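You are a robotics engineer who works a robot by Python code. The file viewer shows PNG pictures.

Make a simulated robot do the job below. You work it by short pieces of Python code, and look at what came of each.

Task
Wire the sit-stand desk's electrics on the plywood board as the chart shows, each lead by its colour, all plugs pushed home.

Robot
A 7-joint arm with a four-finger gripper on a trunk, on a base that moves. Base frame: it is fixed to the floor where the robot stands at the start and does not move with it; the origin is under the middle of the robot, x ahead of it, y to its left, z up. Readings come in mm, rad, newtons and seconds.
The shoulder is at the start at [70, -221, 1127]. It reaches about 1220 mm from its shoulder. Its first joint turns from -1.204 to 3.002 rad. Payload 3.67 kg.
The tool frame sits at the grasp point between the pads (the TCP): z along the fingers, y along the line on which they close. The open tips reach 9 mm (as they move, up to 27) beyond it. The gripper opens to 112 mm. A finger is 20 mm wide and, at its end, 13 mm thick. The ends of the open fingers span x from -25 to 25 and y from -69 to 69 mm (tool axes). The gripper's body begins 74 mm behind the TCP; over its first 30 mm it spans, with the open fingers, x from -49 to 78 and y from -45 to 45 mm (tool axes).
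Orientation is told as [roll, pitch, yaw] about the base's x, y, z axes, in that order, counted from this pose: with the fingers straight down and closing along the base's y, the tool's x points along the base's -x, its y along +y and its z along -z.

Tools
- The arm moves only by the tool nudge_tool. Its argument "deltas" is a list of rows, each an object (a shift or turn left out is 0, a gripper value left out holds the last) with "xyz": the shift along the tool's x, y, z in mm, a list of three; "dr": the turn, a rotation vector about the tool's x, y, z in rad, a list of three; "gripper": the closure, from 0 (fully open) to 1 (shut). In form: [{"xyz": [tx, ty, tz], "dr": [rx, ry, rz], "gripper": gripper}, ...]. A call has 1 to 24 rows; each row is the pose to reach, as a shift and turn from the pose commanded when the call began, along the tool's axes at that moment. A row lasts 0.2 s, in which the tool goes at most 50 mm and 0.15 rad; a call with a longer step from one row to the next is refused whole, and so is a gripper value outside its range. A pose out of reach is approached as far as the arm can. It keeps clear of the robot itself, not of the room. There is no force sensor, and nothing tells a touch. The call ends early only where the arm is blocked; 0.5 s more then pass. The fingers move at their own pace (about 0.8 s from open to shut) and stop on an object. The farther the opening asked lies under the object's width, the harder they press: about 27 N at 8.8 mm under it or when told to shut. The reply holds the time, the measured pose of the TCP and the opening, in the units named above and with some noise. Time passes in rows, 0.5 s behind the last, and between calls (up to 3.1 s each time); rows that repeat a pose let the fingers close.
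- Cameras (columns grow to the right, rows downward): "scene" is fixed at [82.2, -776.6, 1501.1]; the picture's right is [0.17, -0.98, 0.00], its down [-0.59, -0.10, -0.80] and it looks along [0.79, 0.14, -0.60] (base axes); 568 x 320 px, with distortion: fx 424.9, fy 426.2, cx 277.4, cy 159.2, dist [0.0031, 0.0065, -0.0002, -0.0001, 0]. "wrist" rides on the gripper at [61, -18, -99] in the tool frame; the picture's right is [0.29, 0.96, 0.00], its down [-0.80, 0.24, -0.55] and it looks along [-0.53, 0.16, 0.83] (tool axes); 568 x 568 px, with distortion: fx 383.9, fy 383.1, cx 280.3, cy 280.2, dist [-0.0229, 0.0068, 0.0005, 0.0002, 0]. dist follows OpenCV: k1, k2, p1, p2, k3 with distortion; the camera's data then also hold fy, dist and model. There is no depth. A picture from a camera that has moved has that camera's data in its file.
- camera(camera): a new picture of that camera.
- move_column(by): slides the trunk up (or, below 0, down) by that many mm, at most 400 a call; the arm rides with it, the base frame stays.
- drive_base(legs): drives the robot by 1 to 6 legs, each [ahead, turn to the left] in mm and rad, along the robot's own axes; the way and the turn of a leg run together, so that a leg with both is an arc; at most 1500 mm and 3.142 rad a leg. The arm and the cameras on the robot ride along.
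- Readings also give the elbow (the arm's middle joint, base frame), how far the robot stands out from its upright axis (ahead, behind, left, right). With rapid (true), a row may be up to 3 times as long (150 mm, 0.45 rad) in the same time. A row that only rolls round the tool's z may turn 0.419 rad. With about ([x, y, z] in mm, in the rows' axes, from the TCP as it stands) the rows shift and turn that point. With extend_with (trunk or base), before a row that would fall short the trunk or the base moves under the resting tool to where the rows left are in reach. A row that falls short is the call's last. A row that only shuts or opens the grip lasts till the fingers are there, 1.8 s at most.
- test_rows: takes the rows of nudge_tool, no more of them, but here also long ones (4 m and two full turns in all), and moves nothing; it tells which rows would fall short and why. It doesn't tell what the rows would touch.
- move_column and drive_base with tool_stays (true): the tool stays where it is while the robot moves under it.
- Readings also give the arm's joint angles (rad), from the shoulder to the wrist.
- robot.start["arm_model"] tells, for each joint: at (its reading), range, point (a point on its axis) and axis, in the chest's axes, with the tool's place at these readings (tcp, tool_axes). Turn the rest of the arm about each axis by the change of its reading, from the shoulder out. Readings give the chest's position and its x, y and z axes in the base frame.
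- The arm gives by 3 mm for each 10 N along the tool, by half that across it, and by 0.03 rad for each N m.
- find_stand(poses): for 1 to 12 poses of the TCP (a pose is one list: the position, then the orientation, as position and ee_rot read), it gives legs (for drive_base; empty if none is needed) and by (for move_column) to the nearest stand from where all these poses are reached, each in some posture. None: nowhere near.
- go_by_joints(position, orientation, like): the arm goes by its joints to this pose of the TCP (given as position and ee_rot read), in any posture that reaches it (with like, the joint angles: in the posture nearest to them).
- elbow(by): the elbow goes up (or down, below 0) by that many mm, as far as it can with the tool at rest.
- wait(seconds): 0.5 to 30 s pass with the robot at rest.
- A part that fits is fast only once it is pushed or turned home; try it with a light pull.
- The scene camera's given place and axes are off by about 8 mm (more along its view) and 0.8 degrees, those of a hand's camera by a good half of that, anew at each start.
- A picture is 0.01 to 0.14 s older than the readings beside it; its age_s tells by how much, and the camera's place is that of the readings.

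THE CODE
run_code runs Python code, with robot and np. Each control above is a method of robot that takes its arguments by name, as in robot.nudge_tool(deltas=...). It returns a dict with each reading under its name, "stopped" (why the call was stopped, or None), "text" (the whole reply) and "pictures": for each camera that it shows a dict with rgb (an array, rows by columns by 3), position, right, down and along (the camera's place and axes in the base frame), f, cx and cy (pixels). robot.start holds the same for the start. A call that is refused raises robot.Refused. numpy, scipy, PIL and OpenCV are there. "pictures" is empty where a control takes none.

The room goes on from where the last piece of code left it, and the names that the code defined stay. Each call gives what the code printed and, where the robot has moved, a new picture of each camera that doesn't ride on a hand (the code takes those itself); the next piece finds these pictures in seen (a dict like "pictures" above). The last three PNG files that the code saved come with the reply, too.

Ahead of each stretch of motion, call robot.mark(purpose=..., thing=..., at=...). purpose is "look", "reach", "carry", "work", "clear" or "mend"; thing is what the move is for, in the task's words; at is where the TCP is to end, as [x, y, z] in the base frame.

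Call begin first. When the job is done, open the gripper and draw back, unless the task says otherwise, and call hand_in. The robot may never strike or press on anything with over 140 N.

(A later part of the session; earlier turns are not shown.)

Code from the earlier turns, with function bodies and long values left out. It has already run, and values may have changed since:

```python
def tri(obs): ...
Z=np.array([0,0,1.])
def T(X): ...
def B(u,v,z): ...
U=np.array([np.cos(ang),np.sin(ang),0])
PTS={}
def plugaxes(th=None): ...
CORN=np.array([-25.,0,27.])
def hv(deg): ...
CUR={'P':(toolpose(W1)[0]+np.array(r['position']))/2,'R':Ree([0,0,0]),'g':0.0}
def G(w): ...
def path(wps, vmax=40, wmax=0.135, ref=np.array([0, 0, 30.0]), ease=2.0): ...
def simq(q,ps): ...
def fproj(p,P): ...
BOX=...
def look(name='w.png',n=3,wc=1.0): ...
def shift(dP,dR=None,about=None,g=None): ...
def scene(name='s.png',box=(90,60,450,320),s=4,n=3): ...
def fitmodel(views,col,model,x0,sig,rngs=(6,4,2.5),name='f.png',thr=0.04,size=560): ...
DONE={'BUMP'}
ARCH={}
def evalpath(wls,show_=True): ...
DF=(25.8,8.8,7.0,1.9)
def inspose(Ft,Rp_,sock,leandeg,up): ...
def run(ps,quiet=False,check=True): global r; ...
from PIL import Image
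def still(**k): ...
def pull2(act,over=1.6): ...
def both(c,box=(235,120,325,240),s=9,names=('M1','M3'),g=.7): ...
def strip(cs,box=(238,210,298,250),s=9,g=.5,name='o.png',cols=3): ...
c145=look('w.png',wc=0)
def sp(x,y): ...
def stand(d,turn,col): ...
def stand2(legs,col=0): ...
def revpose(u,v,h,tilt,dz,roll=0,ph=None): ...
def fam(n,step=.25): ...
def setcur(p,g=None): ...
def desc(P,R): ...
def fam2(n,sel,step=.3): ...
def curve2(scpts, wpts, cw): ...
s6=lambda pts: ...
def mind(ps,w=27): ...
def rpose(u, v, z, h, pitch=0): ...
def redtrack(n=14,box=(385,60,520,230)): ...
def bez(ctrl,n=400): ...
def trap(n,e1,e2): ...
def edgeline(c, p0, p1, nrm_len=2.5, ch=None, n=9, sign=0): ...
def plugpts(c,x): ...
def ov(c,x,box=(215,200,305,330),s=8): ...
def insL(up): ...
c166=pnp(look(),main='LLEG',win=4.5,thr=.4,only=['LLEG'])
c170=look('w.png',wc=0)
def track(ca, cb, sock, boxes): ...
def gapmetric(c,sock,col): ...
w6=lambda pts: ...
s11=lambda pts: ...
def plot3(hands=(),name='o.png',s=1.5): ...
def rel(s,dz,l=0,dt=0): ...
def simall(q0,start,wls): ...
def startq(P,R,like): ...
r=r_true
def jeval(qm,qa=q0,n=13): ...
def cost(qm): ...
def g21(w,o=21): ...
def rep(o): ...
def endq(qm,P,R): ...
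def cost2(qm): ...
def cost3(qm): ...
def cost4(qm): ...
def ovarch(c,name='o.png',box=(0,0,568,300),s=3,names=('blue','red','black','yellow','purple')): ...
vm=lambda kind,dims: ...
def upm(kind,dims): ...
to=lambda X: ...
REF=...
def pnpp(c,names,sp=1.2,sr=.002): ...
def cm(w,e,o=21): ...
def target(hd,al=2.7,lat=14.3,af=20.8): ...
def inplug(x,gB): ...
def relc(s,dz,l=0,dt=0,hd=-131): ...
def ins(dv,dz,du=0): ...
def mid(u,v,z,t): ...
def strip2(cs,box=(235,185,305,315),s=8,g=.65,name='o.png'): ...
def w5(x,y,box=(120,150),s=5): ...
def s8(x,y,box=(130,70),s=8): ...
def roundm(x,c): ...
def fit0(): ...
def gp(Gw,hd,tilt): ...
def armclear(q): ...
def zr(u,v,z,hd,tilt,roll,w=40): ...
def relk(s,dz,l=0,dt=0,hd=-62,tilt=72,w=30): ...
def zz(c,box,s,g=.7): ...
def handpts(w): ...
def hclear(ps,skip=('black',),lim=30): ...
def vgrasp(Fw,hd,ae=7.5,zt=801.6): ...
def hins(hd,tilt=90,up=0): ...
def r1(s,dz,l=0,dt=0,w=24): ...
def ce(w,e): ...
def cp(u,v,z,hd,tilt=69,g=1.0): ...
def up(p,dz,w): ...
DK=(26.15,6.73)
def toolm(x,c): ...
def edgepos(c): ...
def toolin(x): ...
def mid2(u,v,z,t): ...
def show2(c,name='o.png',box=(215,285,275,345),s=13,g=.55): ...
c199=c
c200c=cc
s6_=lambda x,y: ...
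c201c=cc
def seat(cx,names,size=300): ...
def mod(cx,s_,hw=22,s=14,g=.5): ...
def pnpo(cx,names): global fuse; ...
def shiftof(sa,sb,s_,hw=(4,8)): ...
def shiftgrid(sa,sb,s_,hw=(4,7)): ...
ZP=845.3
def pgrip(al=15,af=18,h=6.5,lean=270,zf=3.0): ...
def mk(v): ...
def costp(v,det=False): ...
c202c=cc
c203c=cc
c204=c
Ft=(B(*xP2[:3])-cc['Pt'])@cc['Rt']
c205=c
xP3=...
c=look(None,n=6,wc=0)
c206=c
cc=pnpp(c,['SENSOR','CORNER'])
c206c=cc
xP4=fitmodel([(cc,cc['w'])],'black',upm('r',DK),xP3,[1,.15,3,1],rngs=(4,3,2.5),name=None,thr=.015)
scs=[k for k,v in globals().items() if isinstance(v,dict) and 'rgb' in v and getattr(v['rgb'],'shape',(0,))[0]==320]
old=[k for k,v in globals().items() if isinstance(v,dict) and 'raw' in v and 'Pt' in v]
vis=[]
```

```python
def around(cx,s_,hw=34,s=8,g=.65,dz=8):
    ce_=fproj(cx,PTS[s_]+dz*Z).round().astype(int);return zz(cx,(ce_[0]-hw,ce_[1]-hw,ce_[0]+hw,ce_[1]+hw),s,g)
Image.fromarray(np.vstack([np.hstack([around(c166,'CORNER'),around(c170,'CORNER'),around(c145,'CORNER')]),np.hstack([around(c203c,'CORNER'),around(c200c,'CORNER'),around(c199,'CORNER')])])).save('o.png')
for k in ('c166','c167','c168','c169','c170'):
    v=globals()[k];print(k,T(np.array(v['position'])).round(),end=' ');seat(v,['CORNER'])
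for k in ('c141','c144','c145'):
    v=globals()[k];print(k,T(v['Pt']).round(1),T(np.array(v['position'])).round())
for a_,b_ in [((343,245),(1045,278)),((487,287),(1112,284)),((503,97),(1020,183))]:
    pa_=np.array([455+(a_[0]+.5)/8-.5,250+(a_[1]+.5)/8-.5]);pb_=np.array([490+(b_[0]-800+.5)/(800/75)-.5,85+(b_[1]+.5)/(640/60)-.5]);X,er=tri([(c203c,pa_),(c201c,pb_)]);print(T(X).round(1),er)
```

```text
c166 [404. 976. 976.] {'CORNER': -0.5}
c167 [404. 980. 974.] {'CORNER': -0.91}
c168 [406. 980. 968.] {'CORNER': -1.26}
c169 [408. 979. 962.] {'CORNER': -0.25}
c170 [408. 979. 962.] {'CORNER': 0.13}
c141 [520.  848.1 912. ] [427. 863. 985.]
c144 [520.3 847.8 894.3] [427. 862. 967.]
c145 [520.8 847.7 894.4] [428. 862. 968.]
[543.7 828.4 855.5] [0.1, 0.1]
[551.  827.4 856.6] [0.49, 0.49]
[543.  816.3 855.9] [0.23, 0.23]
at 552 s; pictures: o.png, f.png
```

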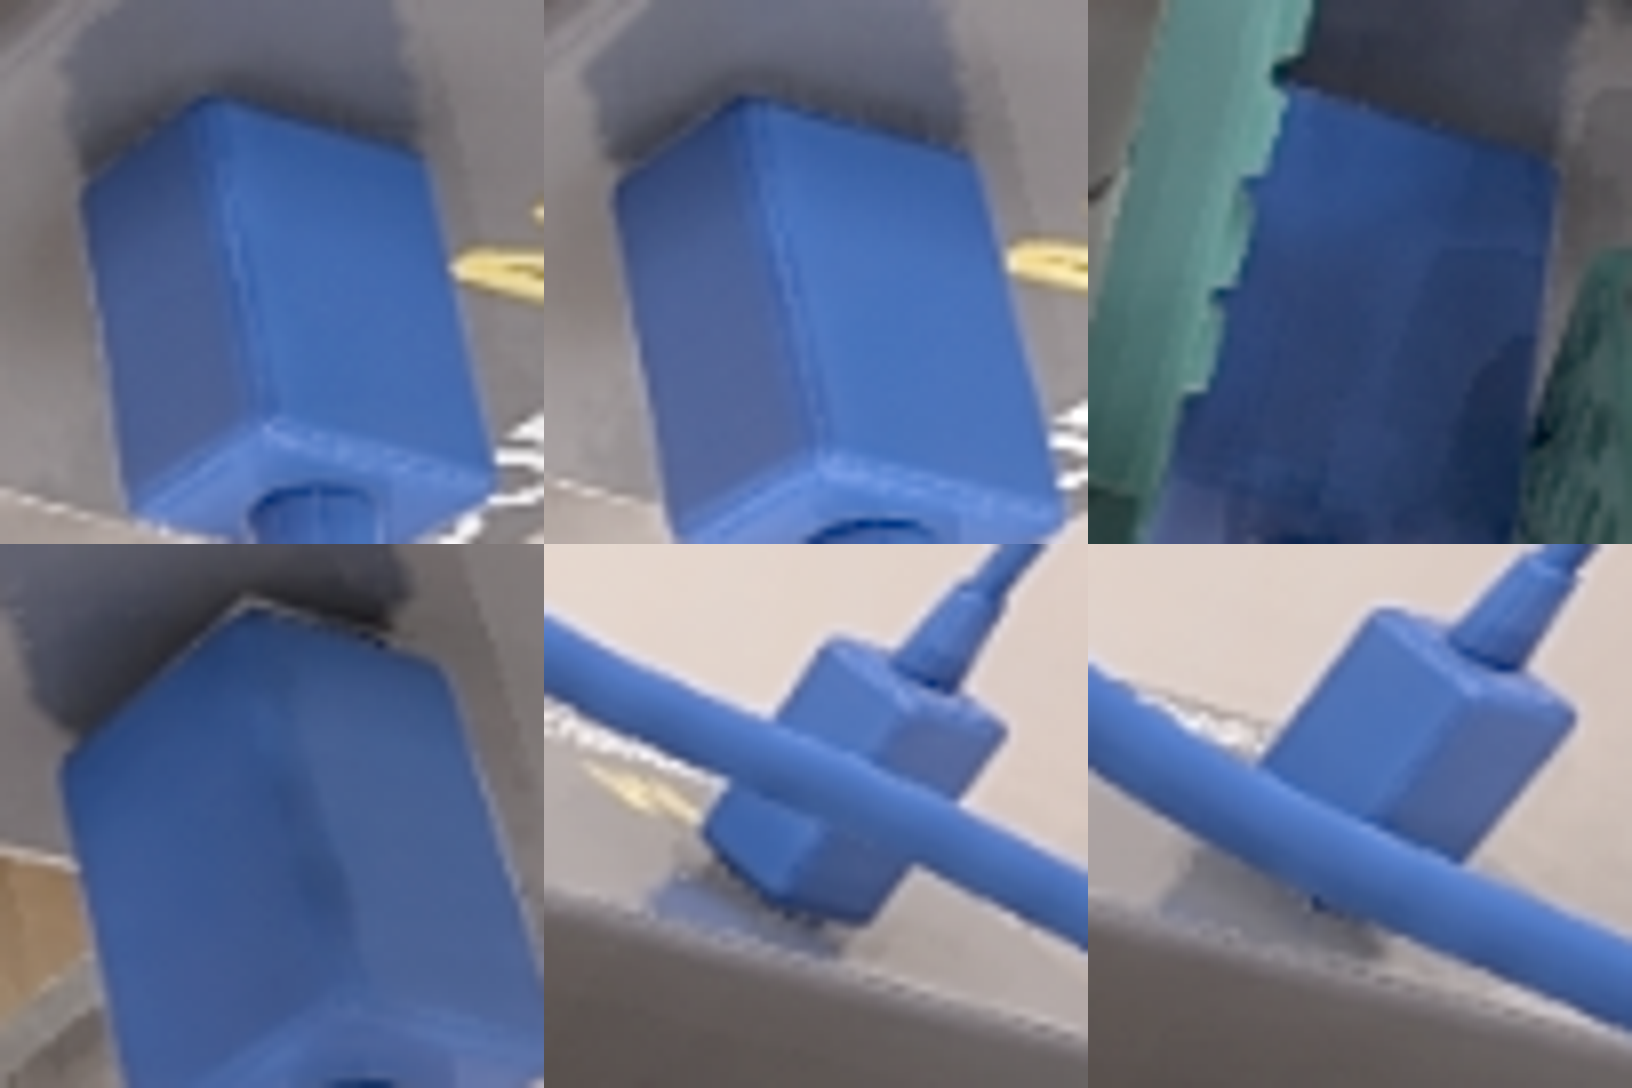

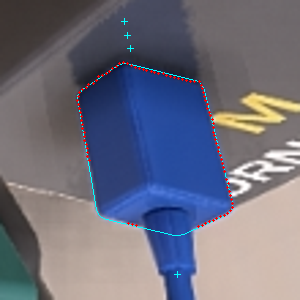

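```python
print(CORN, ZP, DF, DK, REF, T(CUR['P']), CUR.get('g'))
print({k:T(v).round(1) for k,v in PTS.items()})
print(list(ARCH.keys()))
```

```text
[-25.   0.  27.] 845.3 (25.8, 8.8, 7.0, 1.9) (26.15, 6.73) {'KEYS': ('purple', 'f', (25.8, 8.8, 7.0, 1.9)), 'BUMP': ('yellow', 'r', (26.2, 6.9)), 'CLAMP': ('orange', 'r', (26.2, 6.9)), 'SENSOR': ('yellow', 'r', (26.2, 6.9)), 'KIN': ('purple', 'f', (25.8, 8.8, 7.0, 1.9)), 'M1': ('red', 'f', (25.8, 8.8, 7.0, 1.9)), 'AUX': ('pink', 'r', (26.2, 6.9)), 'LLEG': ('red', 'f', (25.8, 8.8, 7.0, 1.9)), 'CORNER': ('blue', 'f', (25.8, 8.8, 7.0, 1.9)), 'M2': ('green', 'f', (25.8, 8.8, 7.0, 1.9)), 'RLEG': ('green', 'f', (25.8, 8.8, 7.0, 1.9)), 'TIMER': ('pink', 'r', (26.2, 6.9)), 'LAMP': ('orange', 'r', (26.2, 6.9)), 'M3': ('blue', 'f', (25.8, 8.8, 7.0, 1.9)), 'DC': ('black', 'r', (26.15, 6.73)), 'POWER': ('black', 'r', (26.15, 6.73))} [443.159 822.837 884.439] 1.0
{'AUX': array([229.2, 844.9, 837.7]), 'BUMP': array([278.9, 968.4, 847.5]), 'CHARGER': array([-35.9, 844.3, 837.8]), 'CLAMP': array([199. , 968.2, 847.5]), 'DC': array([318.9, 968.6, 847.5]), 'KEYS': array([239. , 968.3, 847.4]), 'KIN': array([269.2, 845. , 837.8]), 'LAMP': array([ 54.6, 844.8, 837.7]), 'LLEG': array([533.3, 968.9, 857. ]), 'M1': array([398.8, 968.7, 847.5]), 'M2': array([118.9, 967.9, 847.5]), 'M3': array([359.1, 968.5, 847.5]), 'POWER': array([444.2, 848.6, 846.1]), 'RLEG': array([-16. , 967.9, 857. ]), 'SENSOR': array([354.2, 845.3, 837.7]), 'TIMER': array([144.2, 844.6, 837.8]), 'USB': array([158.9, 968.1, 847.5]), 'bL': array([ 476.9, 1262.7,  806.7]), 'gL': array([ 411.2, 1147.5,  809.9]), 'kL': array([ 358.7, 1229.5,  805.4]), 'oL': array([ 523.2, 1127.9,  803.5]), 'oR': array([  34.6, 1122.7,  807.3]), 'piL': array([ 434.1, 1209.5,  807.8]), 'puL': array([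 426.3, 1099.5,  806.4]), 'wL': array([ 578.2, 1171.3,  806.7]), 'yL': array([ 570.1, 1034.4,  808.2]), 'yR': array([  87.9, 1044.2,  807.1]), 'CORNER': array([549. , 848.6, 857. ])}
['yellow', 'purple', 'pink', 'orange', 'white', 'green', 'black', 'blue', 'red']
at 552 s; pictures: none, as the robot has not moved
```

```python
c210=look('w.png',n=4,wc=0); s210=scene('s.png')
```

```text
at 552 s; pictures: w.png, s.png
```

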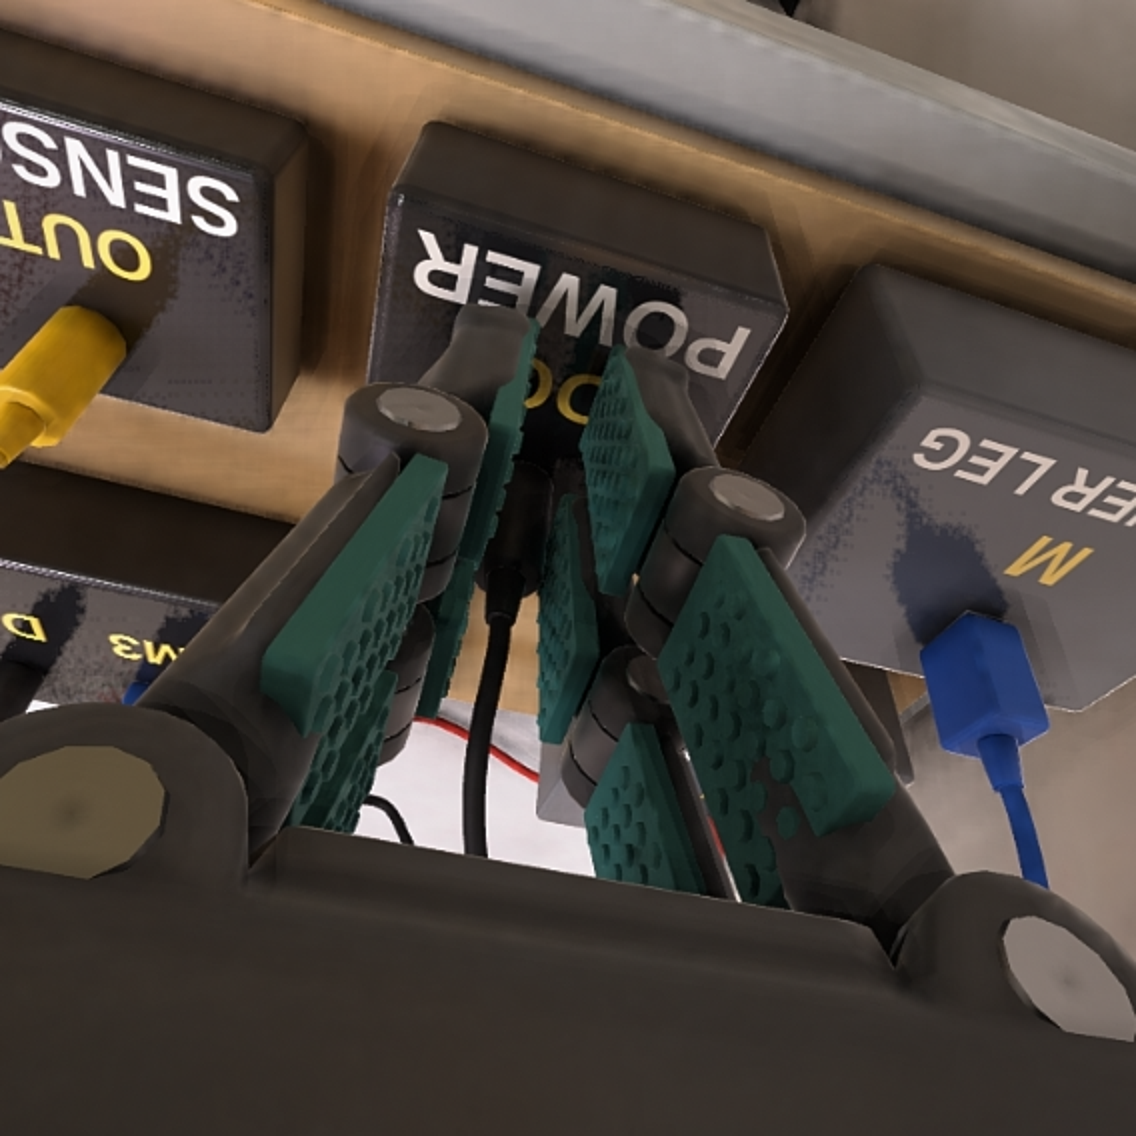

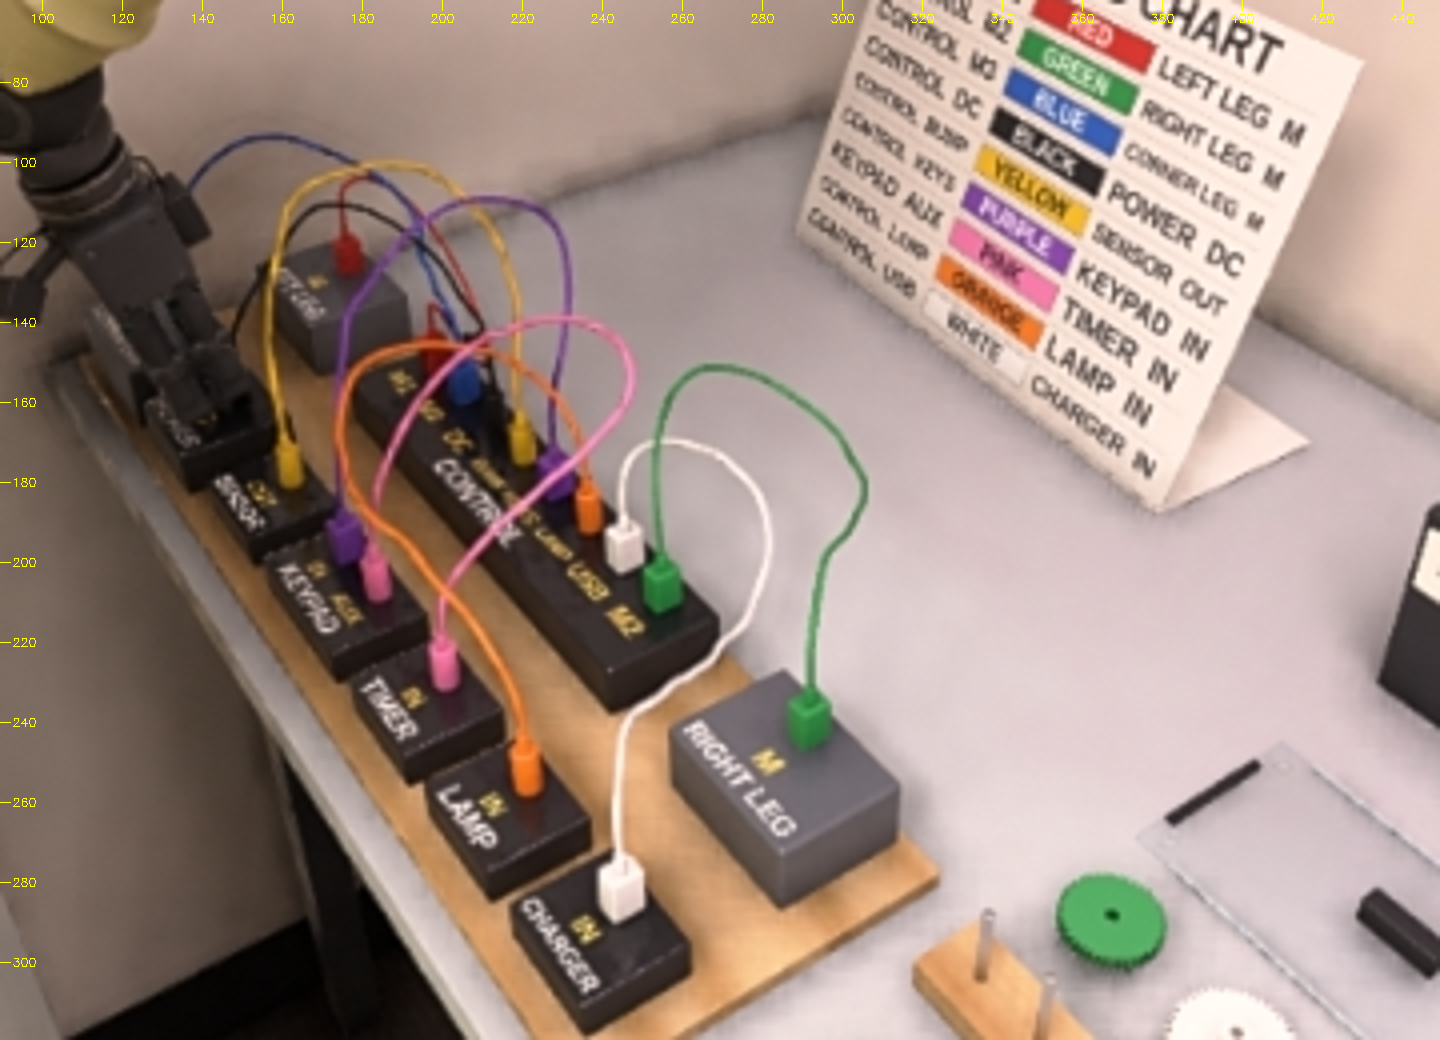

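```python
def cgrip(al=15,af=18,h=6.5,lean=270,zf=0.0,S=None):
    d,n=plugaxes(np.radians(al));F_=CORN+af*d+h*n;Rp_=np.array([d,np.cross(n,d),n]).T
    S=B(549,848.6,857) if S is None else S
    return inspose(F_,Rp_,S,lean,zf),F_,Rp_
(Pc,Rc),Fc,Rpc=cgrip()
print(T(Pc),Fc)
L_=hv(270)
P0,R0=CUR['P'].copy(),CUR['R'].copy()
sv=dict(CUR)
rel=[shift(-3*Z),shift(-3.5*Z,g=G(24))]
setcur(rel[-1],G(24))
W=[(P0-3.5*Z+22*L_+4*Z,R0,G(24)),(P0+42*L_+20*Z+12*U,R0,G(26)),(Pc+44*L_+14*Z-25*U,Rc,G(28)),(Pc+28*L_+9*Z,Rc,G(30))]
ps,qs=evalpath([W]);hclear(ps,skip=(),lim=40)
for p in ps: print(T(p[0]).round(1),round(112*(1-p[2])))
setcur(ps[-1],ps[-1][2])
ps2=path([(Pc,Rc,G(30))]);hclear(ps2,skip=(),lim=40)
rep([(ps+ps2,*simq(np.array(r['joint angles']),ps+ps2))])
CUR.update(sv)
print(BOX)
print(T(ARCH['blue'])[::6].round())
print(T(ARCH['black'])[::6].round())
```

```text
[549.    823.964 894.61 ] [-14.063   0.     42.704]
rows 6 clear {'board': (37.2, 0), 'corner': (19.2, 5), 'front': (31.8, 0), 'power': (0.8, 0), 'wallL': (29.5, 5), 'pPOWER': (3.9, 0), 'pCORNER': (14.8, 5)}
arches {'yellow': (37, 0, 'fingers'), 'black': (10, 0, 'fingers'), 'blue': (23, 5, 'fingers')}
margins [1.06 0.16 1.65 0.41 0.97 1.02 0.42] j6min 0.93 dq 0.08 err 0.000 elbow u 202.0 259.0 zmin 1450.0 end [ 1.87 -0.24  0.91  1.88 -1.71 -0.98  2.42]
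{'board': (37.2, 0, [25, -12, 27]), 'corner': (17.9, 5, [15, -15, 27]), 'front': (31.3, 0, [25, -25, 26]), 'power': (0.8, 0, [25, -12, 27]), 'wallL': (29.3, 5, [-5, 48, -225]), 'pPOWER': (3.9, 0, [-25, 12, 21]), 'pCORNER': (14.8, 5, [-25, -15, 27]), 'yellow': (34.4, 0, [-25, -33, -31]), 'black': (13.3, 0, [-25, 12, 5]), 'blue': (25.6, 5, [-25, -15, 21])}
[443.2 813.3 881.8] 24
[446.7 788.7 894.4] 25
[477.8 780.3 907.1] 27
[516.3 780.  908.6] 28
[542.1 789.6 905.7] 29
[549.  796.  903.6] 30
{'corner': (5.1, 1, [25, -15, 27]), 'wallL': (29.3, 1, [-5, 48, -225]), 'pCORNER': (8.0, 1, [-15, 15, 27]), 'blue': (12.3, 1, [-25, 15, -6])}
   n 8 mg [1.06 0.16 1.65 0.41 0.97 1.02 0.42] j6min 0.93 err 0.000 dq 0.08 E 202.0 259.0 1443.0 end [ 1.85 -0.22  0.89  1.85 -1.71 -0.96  2.37]
{'table': (-900, 630, 765, 1525, 800.0), 'board': (-92, 612, 782, 997, 812), 'ctl': (92, 425, 914, 988, 847.1), 'lleg': (482, 582, 914, 988, 857), 'rleg': (-66, 33, 910, 988, 857), 'corner': (498, 600, 795, 870, 857), 'front': (-72, 390, 800, 862, 837.1), 'power': (400, 480, 795, 868, 848.4), 'wallL': (626, 900, -500, 2000, 3000), 'wallB': (-900, 900, 1527, 2000, 3000), 'sample': (-500, -125, 1285, 1409, 930), 'pBUMP': (np.float64(271.93567295993506), np.float64(285.93567295993506), np.float64(959.4952853870993), np.float64(977.4952853870993), np.float64(887.794717120407)), 'pSENSOR': (np.float64(347.29452722791694), np.float64(361.29452722791694), np.float64(836.4320362660751), np.float64(854.4320362660751), np.float64(877.6237471797856)), 'pKEYS': (np.float64(232.10137836612077), np.float64(246.10137836612077), np.float64(959.2613862662569), np.float64(977.2613862662569), np.float64(887.389939267349)), 'pKIN': (np.float64(262.23051090122027), np.float64(276.23051090122027), np.float64(835.9650810121705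), np.float64(853.9650810121705), np.float64(877.733036887105)), 'pTIMER': (np.float64(137.2493756641765), np.float64(151.2493756641765), np.float64(835.6407906592761), np.float64(853.6407906592761), np.float64(877.8206176154673)), 'pAUX': (np.float64(222.1538546686988), np.float64(236.1538546686988), np.float64(835.9158760330924), np.float64(853.9158760330924), np.float64(877.7353175081537)), 'pCLAMP': (np.float64(191.98456420461724), np.float64(205.98456420461724), np.float64(959.2136813718035), np.float64(977.2136813718035), np.float64(887.453931522726)), 'pLAMP': (np.float64(47.57128472136428), np.float64(61.57128472136428), np.float64(835.7956319840634), np.float64(853.7956319840634), np.float64(877.702220716872)), 'pUSB': (np.float64(151.89365614310577), np.float64(165.89365614310577), np.float64(959.0898597493851), np.float64(977.0898597493851), np.float64(887.4713841402261)), 'pCHARGER': (np.float64(-42.902538022493985), np.float64(-28.902538022493985), np.float64(835.2510381875129), np.float64(853.2510381875129), np.float64(877.821852377597)), 'pegs': (-600, -148, 840, 1110, 885), 'pM2': (np.float64(111.90663780819415), np.float64(125.90663780819415), np.float64(958.9334148748193), np.float64(976.9334148748193), np.float64(887.518355802979)), 'pRLEG': (np.float64(-23.022671321931497), np.float64(-9.022671321931497), np.float64(958.8874912886369), np.float64(976.8874912886369), np.float64(897.0166418939676)), 'pDC': (np.float64(311.86837765511797), np.float64(325.86837765511797), np.float64(959.5916792094134), np.float64(977.5916792094134), np.float64(887.4936812428678)), 'pPOWER': (np.float64(437.2389253287919), np.float64(451.2389253287919), np.float64(839.571539190465), np.float64(857.571539190465), np.float64(886.0634831704504)), 'pCORNER': (np.float64(542.0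), np.float64(556.0), np.float64(839.6), np.float64(857.6), np.float64(897.0)), 'posts': (-500, -136, 1290, 1408, 1013), 'door': (500, 900, -600, 612, 3000), 'pM1': (np.float64(391.80843712601575), np.float64(405.80843712601575), np.float64(959.6627472395044), np.float64(977.6627472395044), np.float64(887.5244224231936)), 'pLLEG': (np.float64(526.2563759372022), np.float64(540.2563759372022), np.float64(959.9077444108126), np.float64(977.9077444108126), np.float64(897.0142897359656)), 'pM3': (np.float64(352.0629901571759), np.float64(366.0629901571759), np.float64(959.5283465928143), np.float64(977.5283465928143), 887.5)}
[[ 549.  849.  893.]
 [ 554.  856.  920.]
 [ 565.  876.  940.]
 [ 576.  902.  952.]
 [ 584.  931.  953.]
 [ 585.  959.  944.]
 [ 577.  984.  927.]
 [ 561. 1002.  908.]
 [ 537. 1007.  895.]
 [ 509. 1003.  891.]
 [ 480.  994.  895.]
 [ 452.  984.  903.]
 [ 424.  977.  911.]
 [ 394.  972.  912.]
 [ 368.  969.  903.]]
[[ 444.  849.  885.]
 [ 447.  859.  904.]
 [ 452.  873.  920.]
 [ 461.  892.  932.]
 [ 468.  914.  938.]
 [ 475.  937.  941.]
 [ 474.  960.  933.]
 [ 469.  982.  917.]
 [ 458. 1001.  889.]
 [ 445. 1012.  866.]
 [ 432. 1018.  846.]
 [ 398. 1001.  866.]
 [ 366.  985.  886.]
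 [ 338.  972.  906.]
 [ 325.  967.  901.]]
at 552 s; pictures: none, as the robot has not moved
```

```python
robot.mark(purpose='clear',thing='black plug in POWER',at=[float(x) for x in (P0+42*L_+20*Z+12*U)])
run([shift(-3.2*Z),shift(-3.5*Z,g=G(24))])
still();c211=look('w.png',n=4,wc=0)
```

```text
t 553.1 n 2 uvz [443.1 821.3 881.1] err [-0.1 -1.6  0.2] [-4.  1.  6.] w 23.7 q [ 1.88 -0.11  0.8   2.06 -1.89 -0.92  2.53] elb [ 199.  964. 1459.] 
still 0 6.6
at 553 s; pictures: scene, w.png
```

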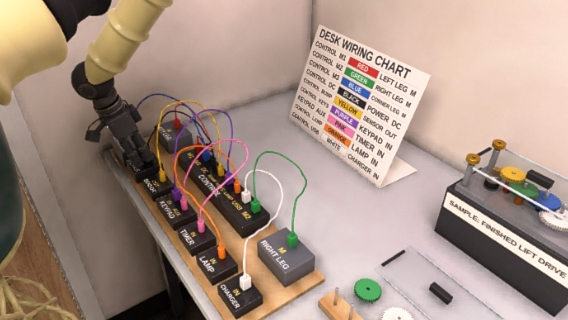

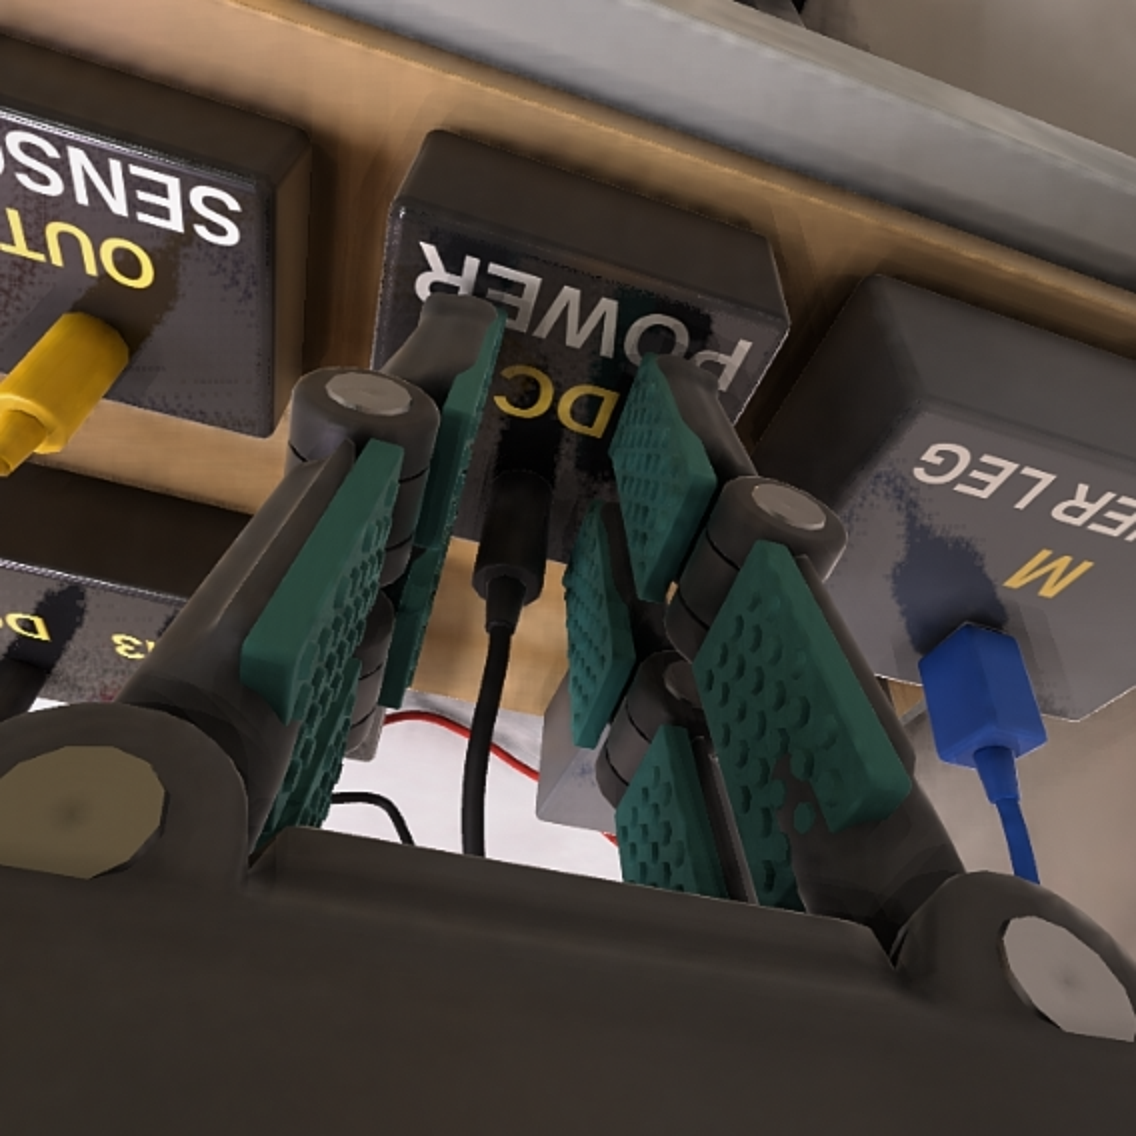

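```python
robot.mark(purpose='reach',thing='blue plug in CORNER LEG',at=[float(x) for x in Pc])
W=[(P0-3.5*Z+22*L_+4*Z,R0,G(24)),(P0+42*L_+20*Z+12*U,R0,G(26)),(Pc+42*L_+14*Z-25*U,Rc,G(28)),(Pc+24*L_+8*Z,Rc,G(30))]
ps=path(W,vmax=30);hclear(ps,skip=(),lim=30)
run(ps)
still();c212=look('w.png',n=6,wc=0);s212=scene('s.png')
```

```text
{'corner': (15.9, 7, [15, -15, 27]), 'power': (0.4, 0, [25, -12, 27]), 'wallL': (29.3, 7, [-5, 48, -225]), 'pPOWER': (3.9, 0, [-25, 12, 21]), 'pCORNER': (11.7, 7, [-25, -15, 27]), 'black': (11.4, 0, [-25, 12, 5]), 'blue': (22.6, 7, [-25, -15, 21])}
t 555.7 n 8 uvz [548.7 798.6 902.5] err [-0.3 -1.4 -0.1] [-2.  1.  6.] w 29.0 q [ 1.86 -0.24  0.91  1.88 -1.72 -0.98  2.41] elb [ 258.  935. 1448.] 
still 5 10.7
at 556 s; pictures: scene, w.png, s.png
```

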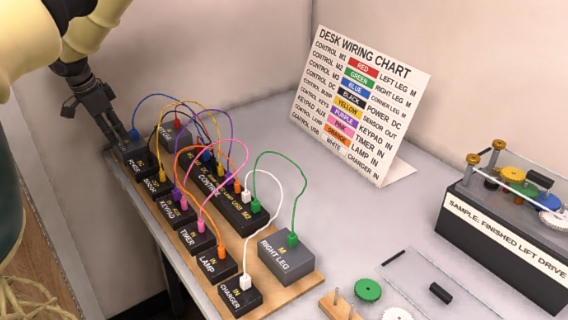

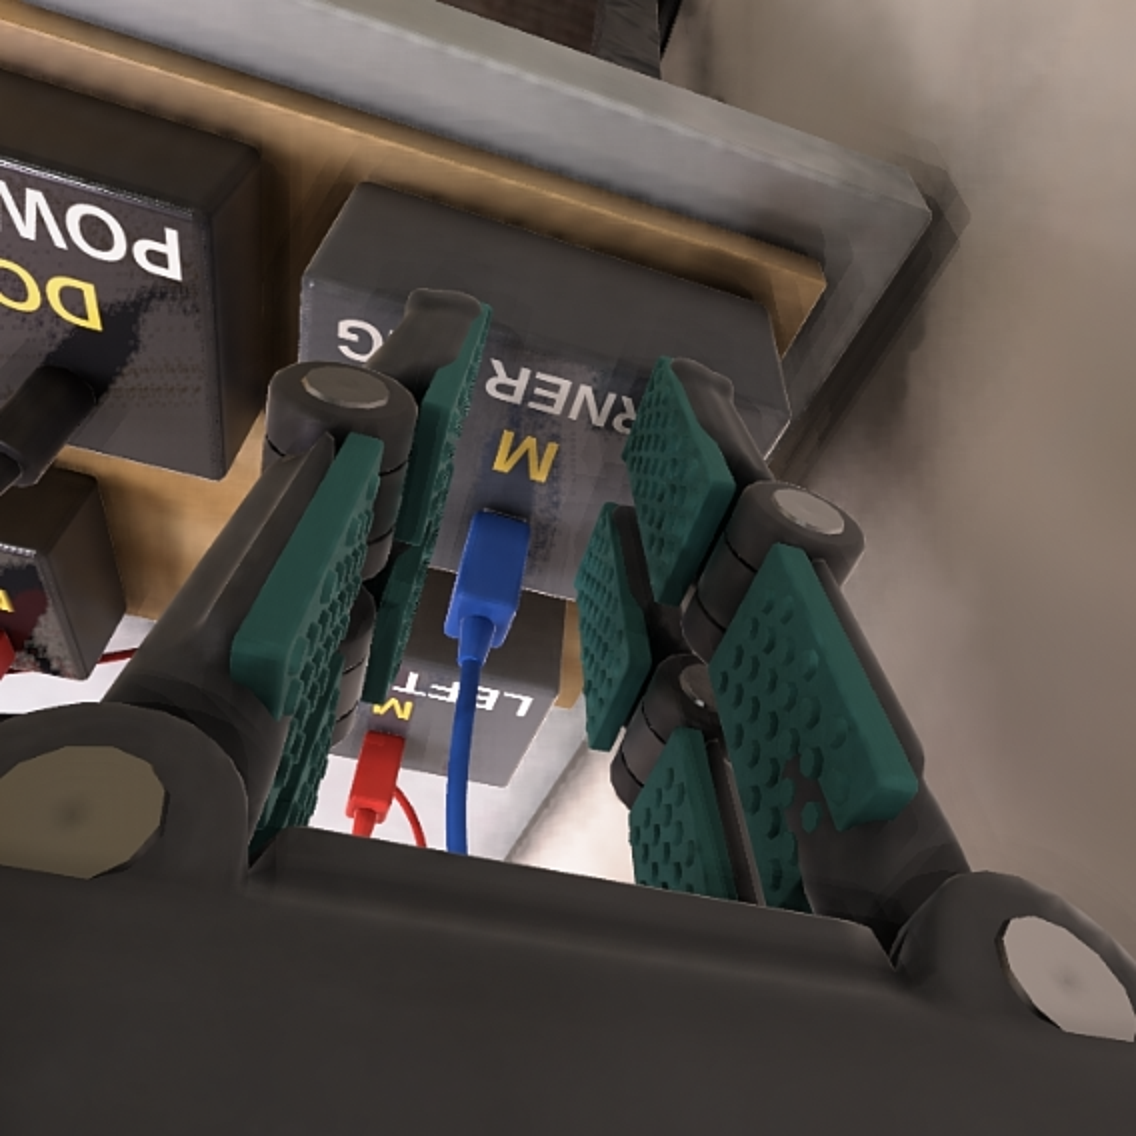

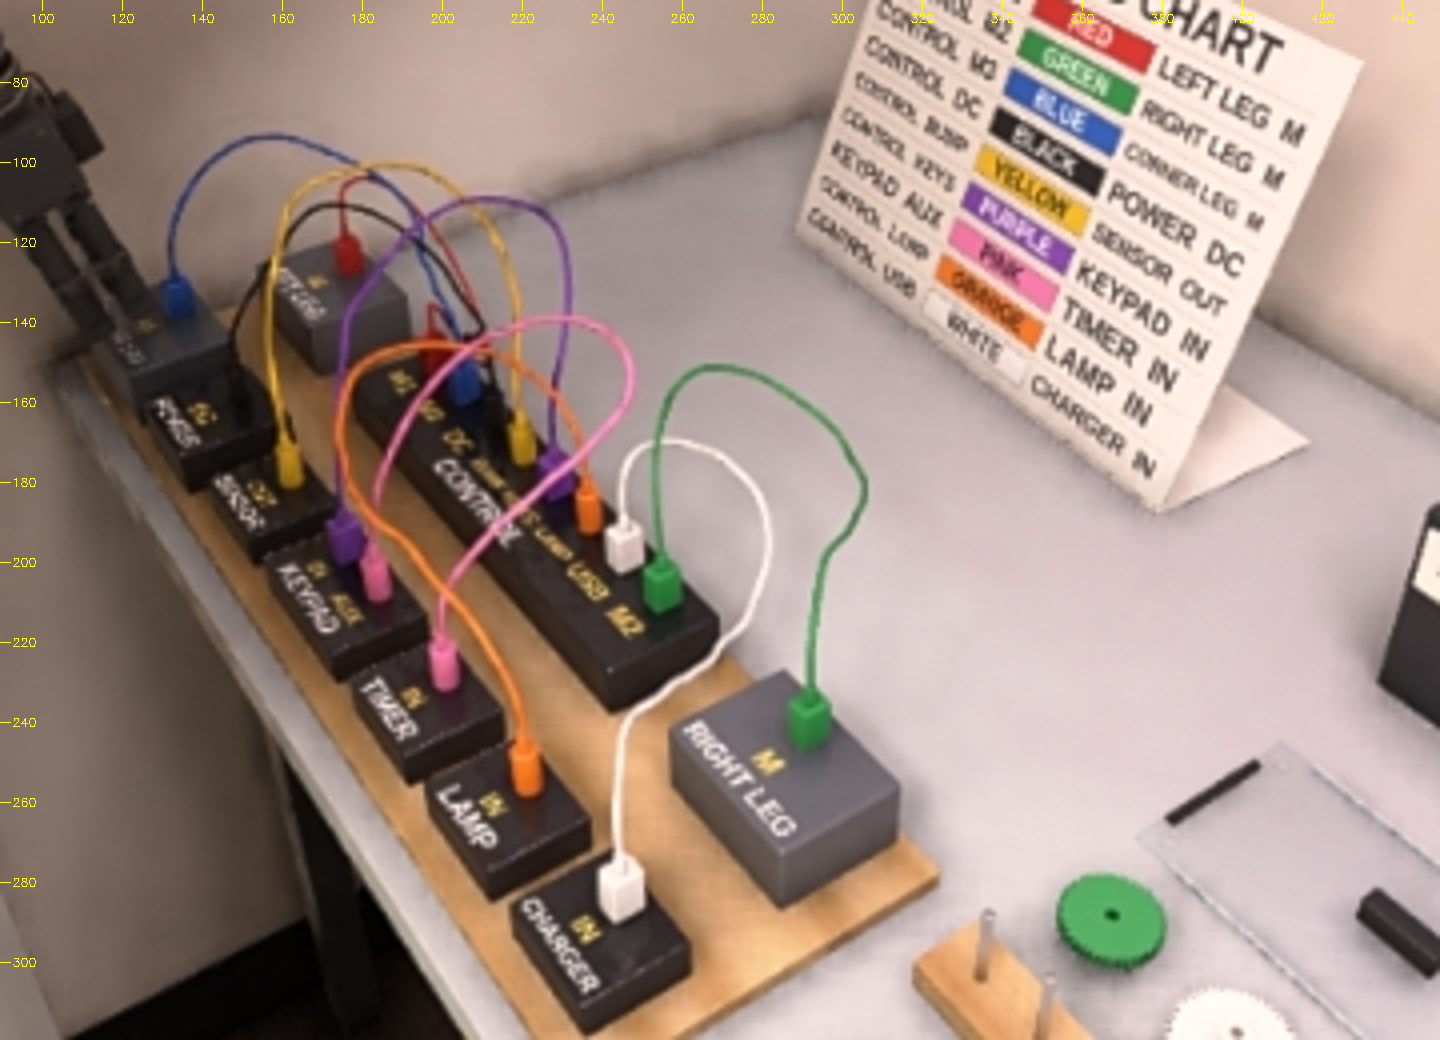

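```python
still();c212=look('w.png',n=8,wc=0)
x212=fitmodel([(c212,c212['w'])],'blue',upm('f',DF),[549,848.6,857,.3],[3,3,1.0,2])
print(T(c212['Pt']).round(2),T(CUR['P']).round(2))
Image.fromarray(np.hstack([around(c212,'CORNER',hw=40,s=8,dz=10),around(c212,'LLEG',hw=40,s=8,dz=10),around(c212,'POWER',hw=40,s=8,dz=10)])).save('a.png')
```

```text
still 3 2.3
fit [548.47 849.29 856.82   0.25] n [100] med px 0.35
[549.49 798.28 901.81] [549.   799.96 902.61]
at 556 s; pictures: w.png, f.png, a.png
```

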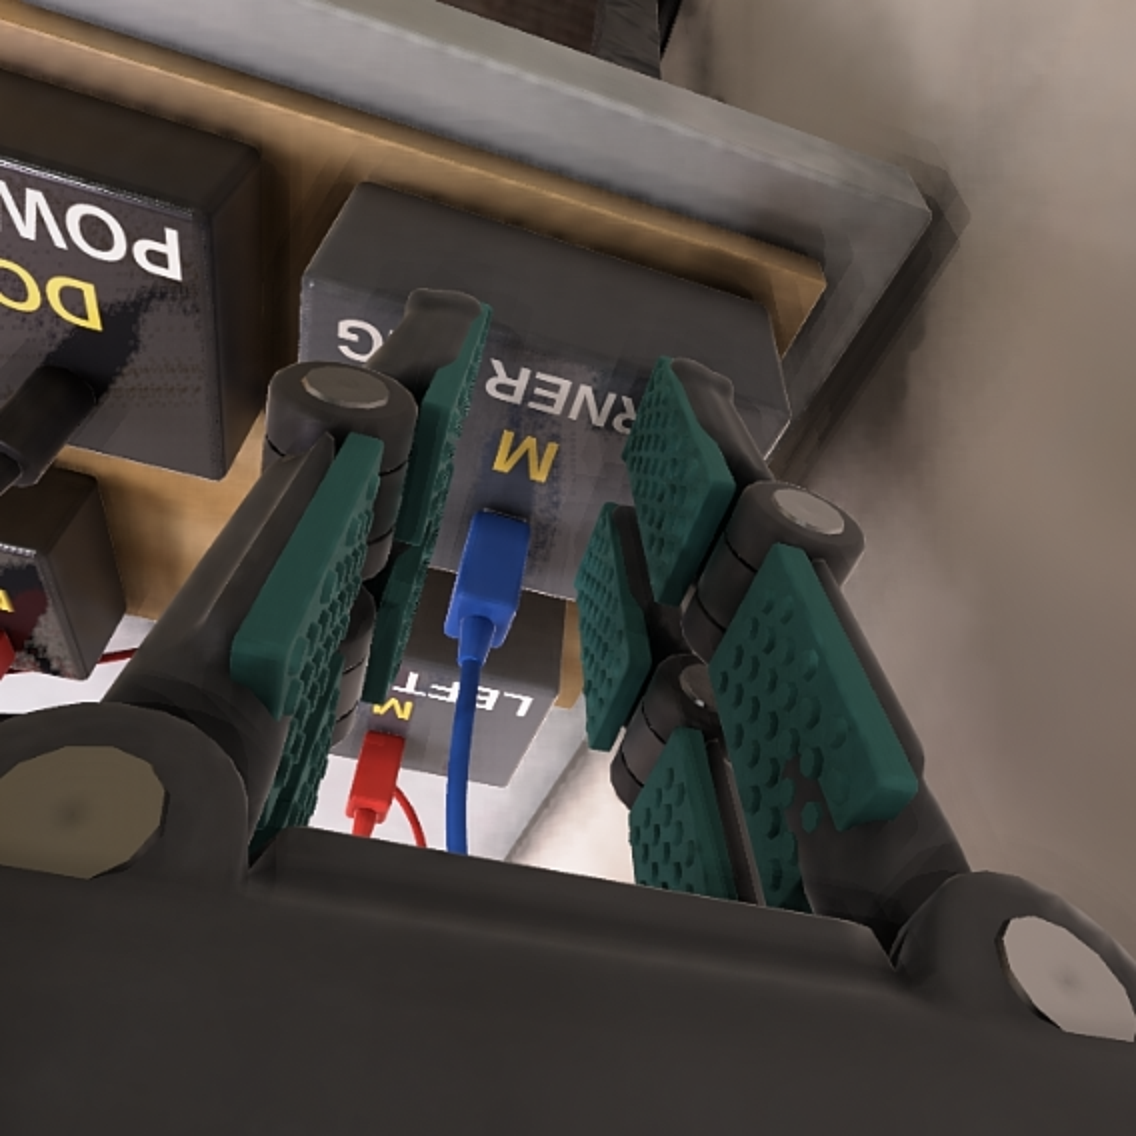

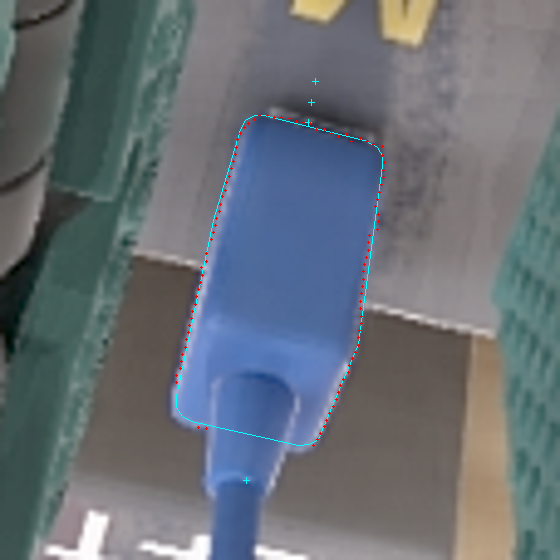

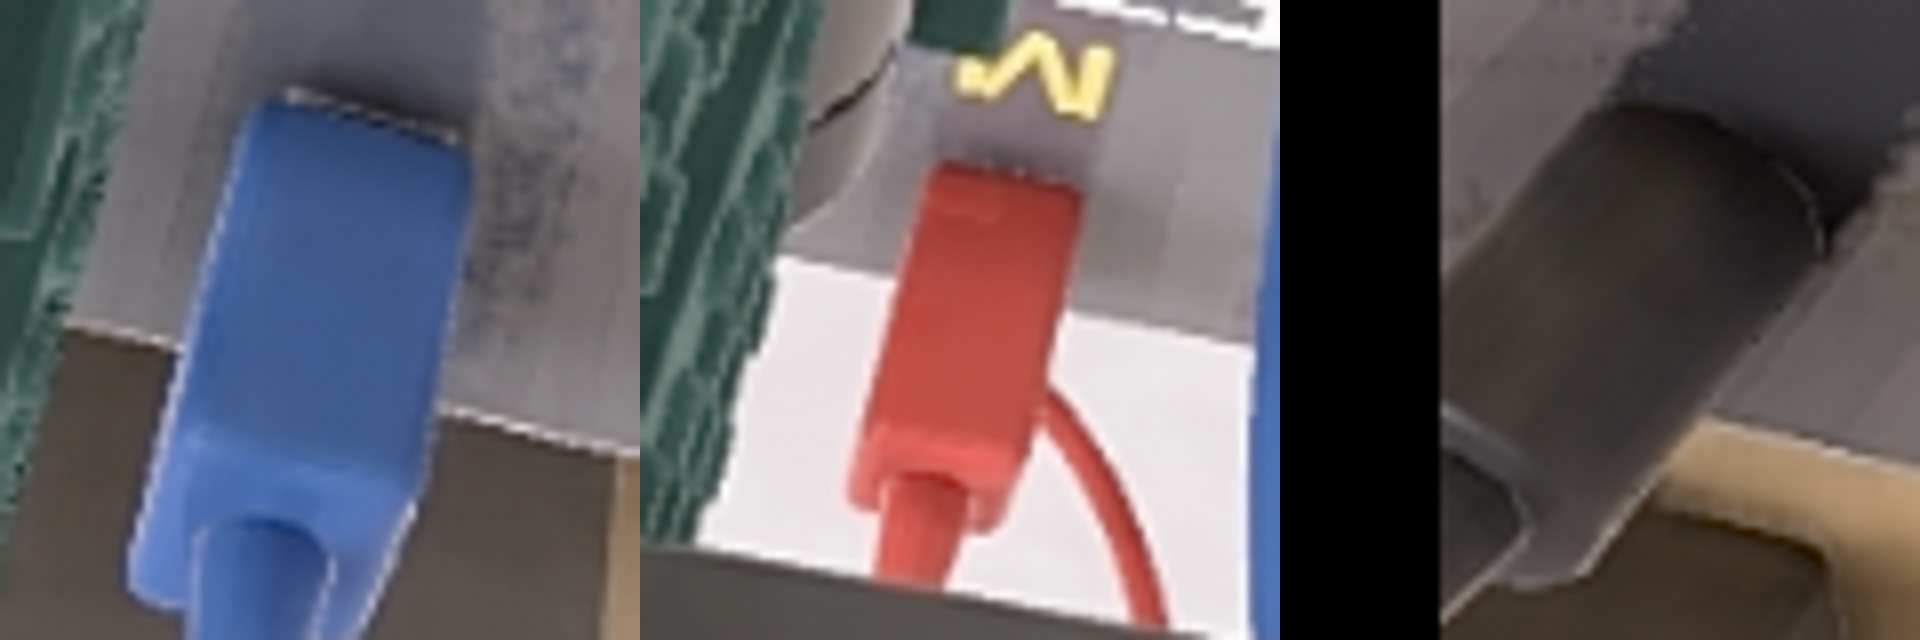

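```python
Ft=np.array([-14.06,-0.4,42.7])
Sx=B(*x212[:3])
Rt_=c212['Rt'] if 'Rt' in c212 else Rc
tgt=Sx-Rt_@Ft
Pcmd=tgt+(CUR['P']-c212['Pt'])
print(T(tgt).round(2),T(Pcmd).round(2))
ps=path([(Pcmd,Rc,G(24))],vmax=14,ease=1.0);hclear(ps,skip=(),lim=30)
run(ps)
still();c213=look('w.png',n=6,wc=0)
x213=fitmodel([(c213,c213['w'])],'blue',upm('f',DF),[*x212[:3],.3],[3,3,1.0,2])
print('in tool',((B(*x213[:3])-c213['Pt'])@c213['Rt']).round(2),T(c213['Pt']).round(2),T(CUR['P']).round(2))
```

```text
[548.73 824.58 894.38] [548.24 826.26 895.18]
{'corner': (5.6, 2, [25, -12, 27]), 'wallL': (29.4, 0, [-5, 48, -225]), 'pCORNER': (4.2, 2, [-25, 12, 27]), 'blue': (8.1, 2, [-25, 12, -6])}
t 557.2 n 3 uvz [547.8 828.5 894.3] err [-0.5  2.2 -0.9] [1. 2. 1.] w 23.4 q [ 1.86 -0.22  0.88  1.84 -1.71 -0.96  2.36] elb [ 249.  940. 1442.] 
still 0 3.9
fit [548.4  849.91 855.96  -0.31] n [110] med px 0.41
in tool [-11.25   0.72  42.82] [547.59 827.97 894.41] [548.24 826.26 895.18]
at 557 s; pictures: scene, w.png, f.png
```

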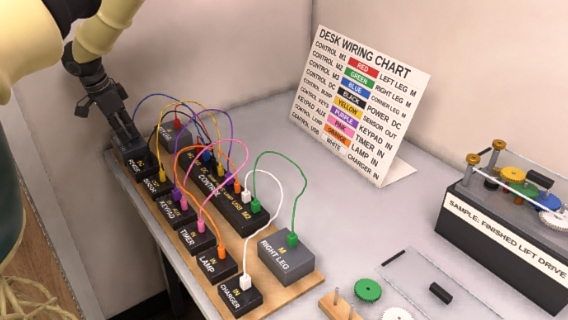

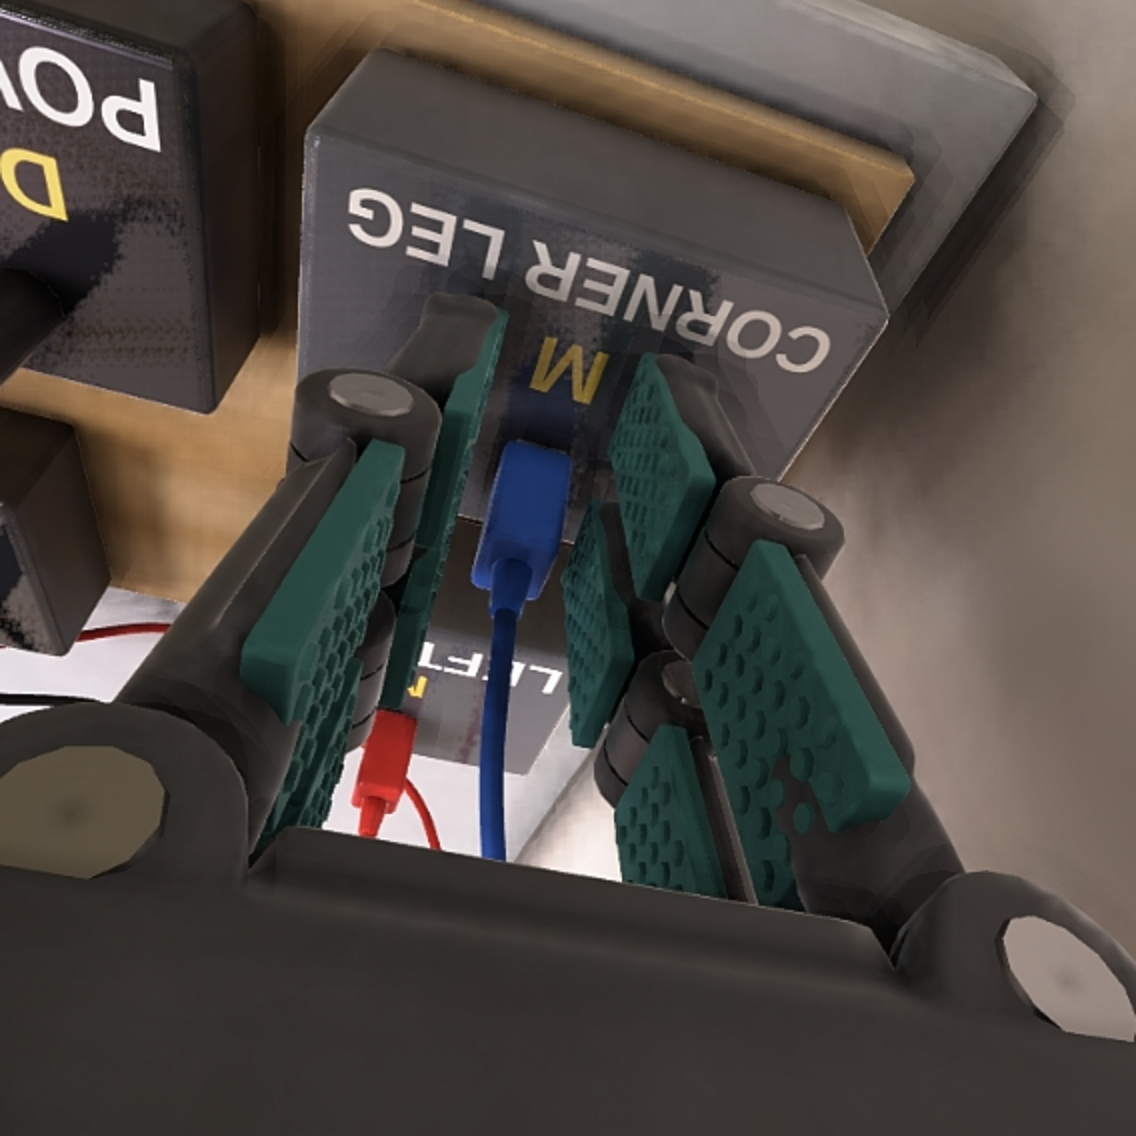

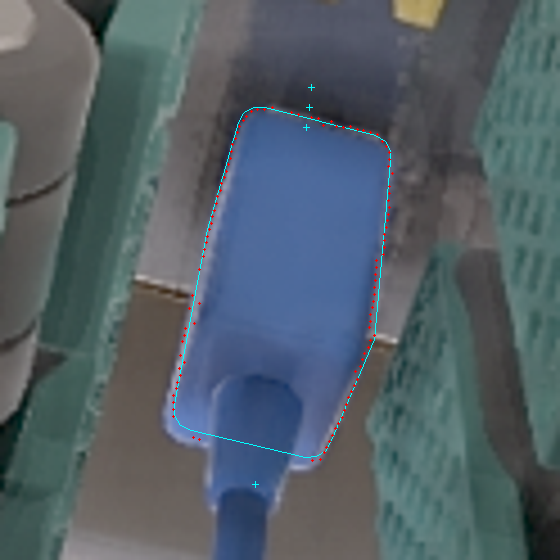

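```python
Ft=np.array([-11.25,-0.4,42.8])
robot.mark(purpose='work',thing='blue plug in CORNER LEG: press home',at=[float(x) for x in CUR['P']-1.5*Z])
dy=1.1*CUR['R'][:,1]
run([shift(dy*1.2,g=G(16)),shift(dy*1.1,g=1.0),shift(dy*1.1,g=1.0)])
still();c214=look('w.png',n=6,wc=0)
x214=fitmodel([(c214,c214['w'])],'blue',upm('f',DF),[*x213[:3],.3],[3,3,1.0,2])
print('in tool',((B(*x214[:3])-c214['Pt'])@c214['Rt']).round(2),T(c214['Pt']).round(2),T(CUR['P']).round(2))
```

```text
t 558.1 n 3 uvz [549.  827.9 895.8] err [-0.4  1.7  0.6] [-0.  0.  4.] w 14.6 q [ 1.86 -0.22  0.88  1.84 -1.71 -0.96  2.36] elb [ 249.  939. 1444.] 
still 1 2.4
fit [548.23 848.57 858.62  -1.16] n [64] med px 0.23
in tool [-10.49  -0.47  41.45] [548.7  827.67 895.92] [549.45 826.26 895.18]
at 558 s; pictures: scene, w.png, f.png
```

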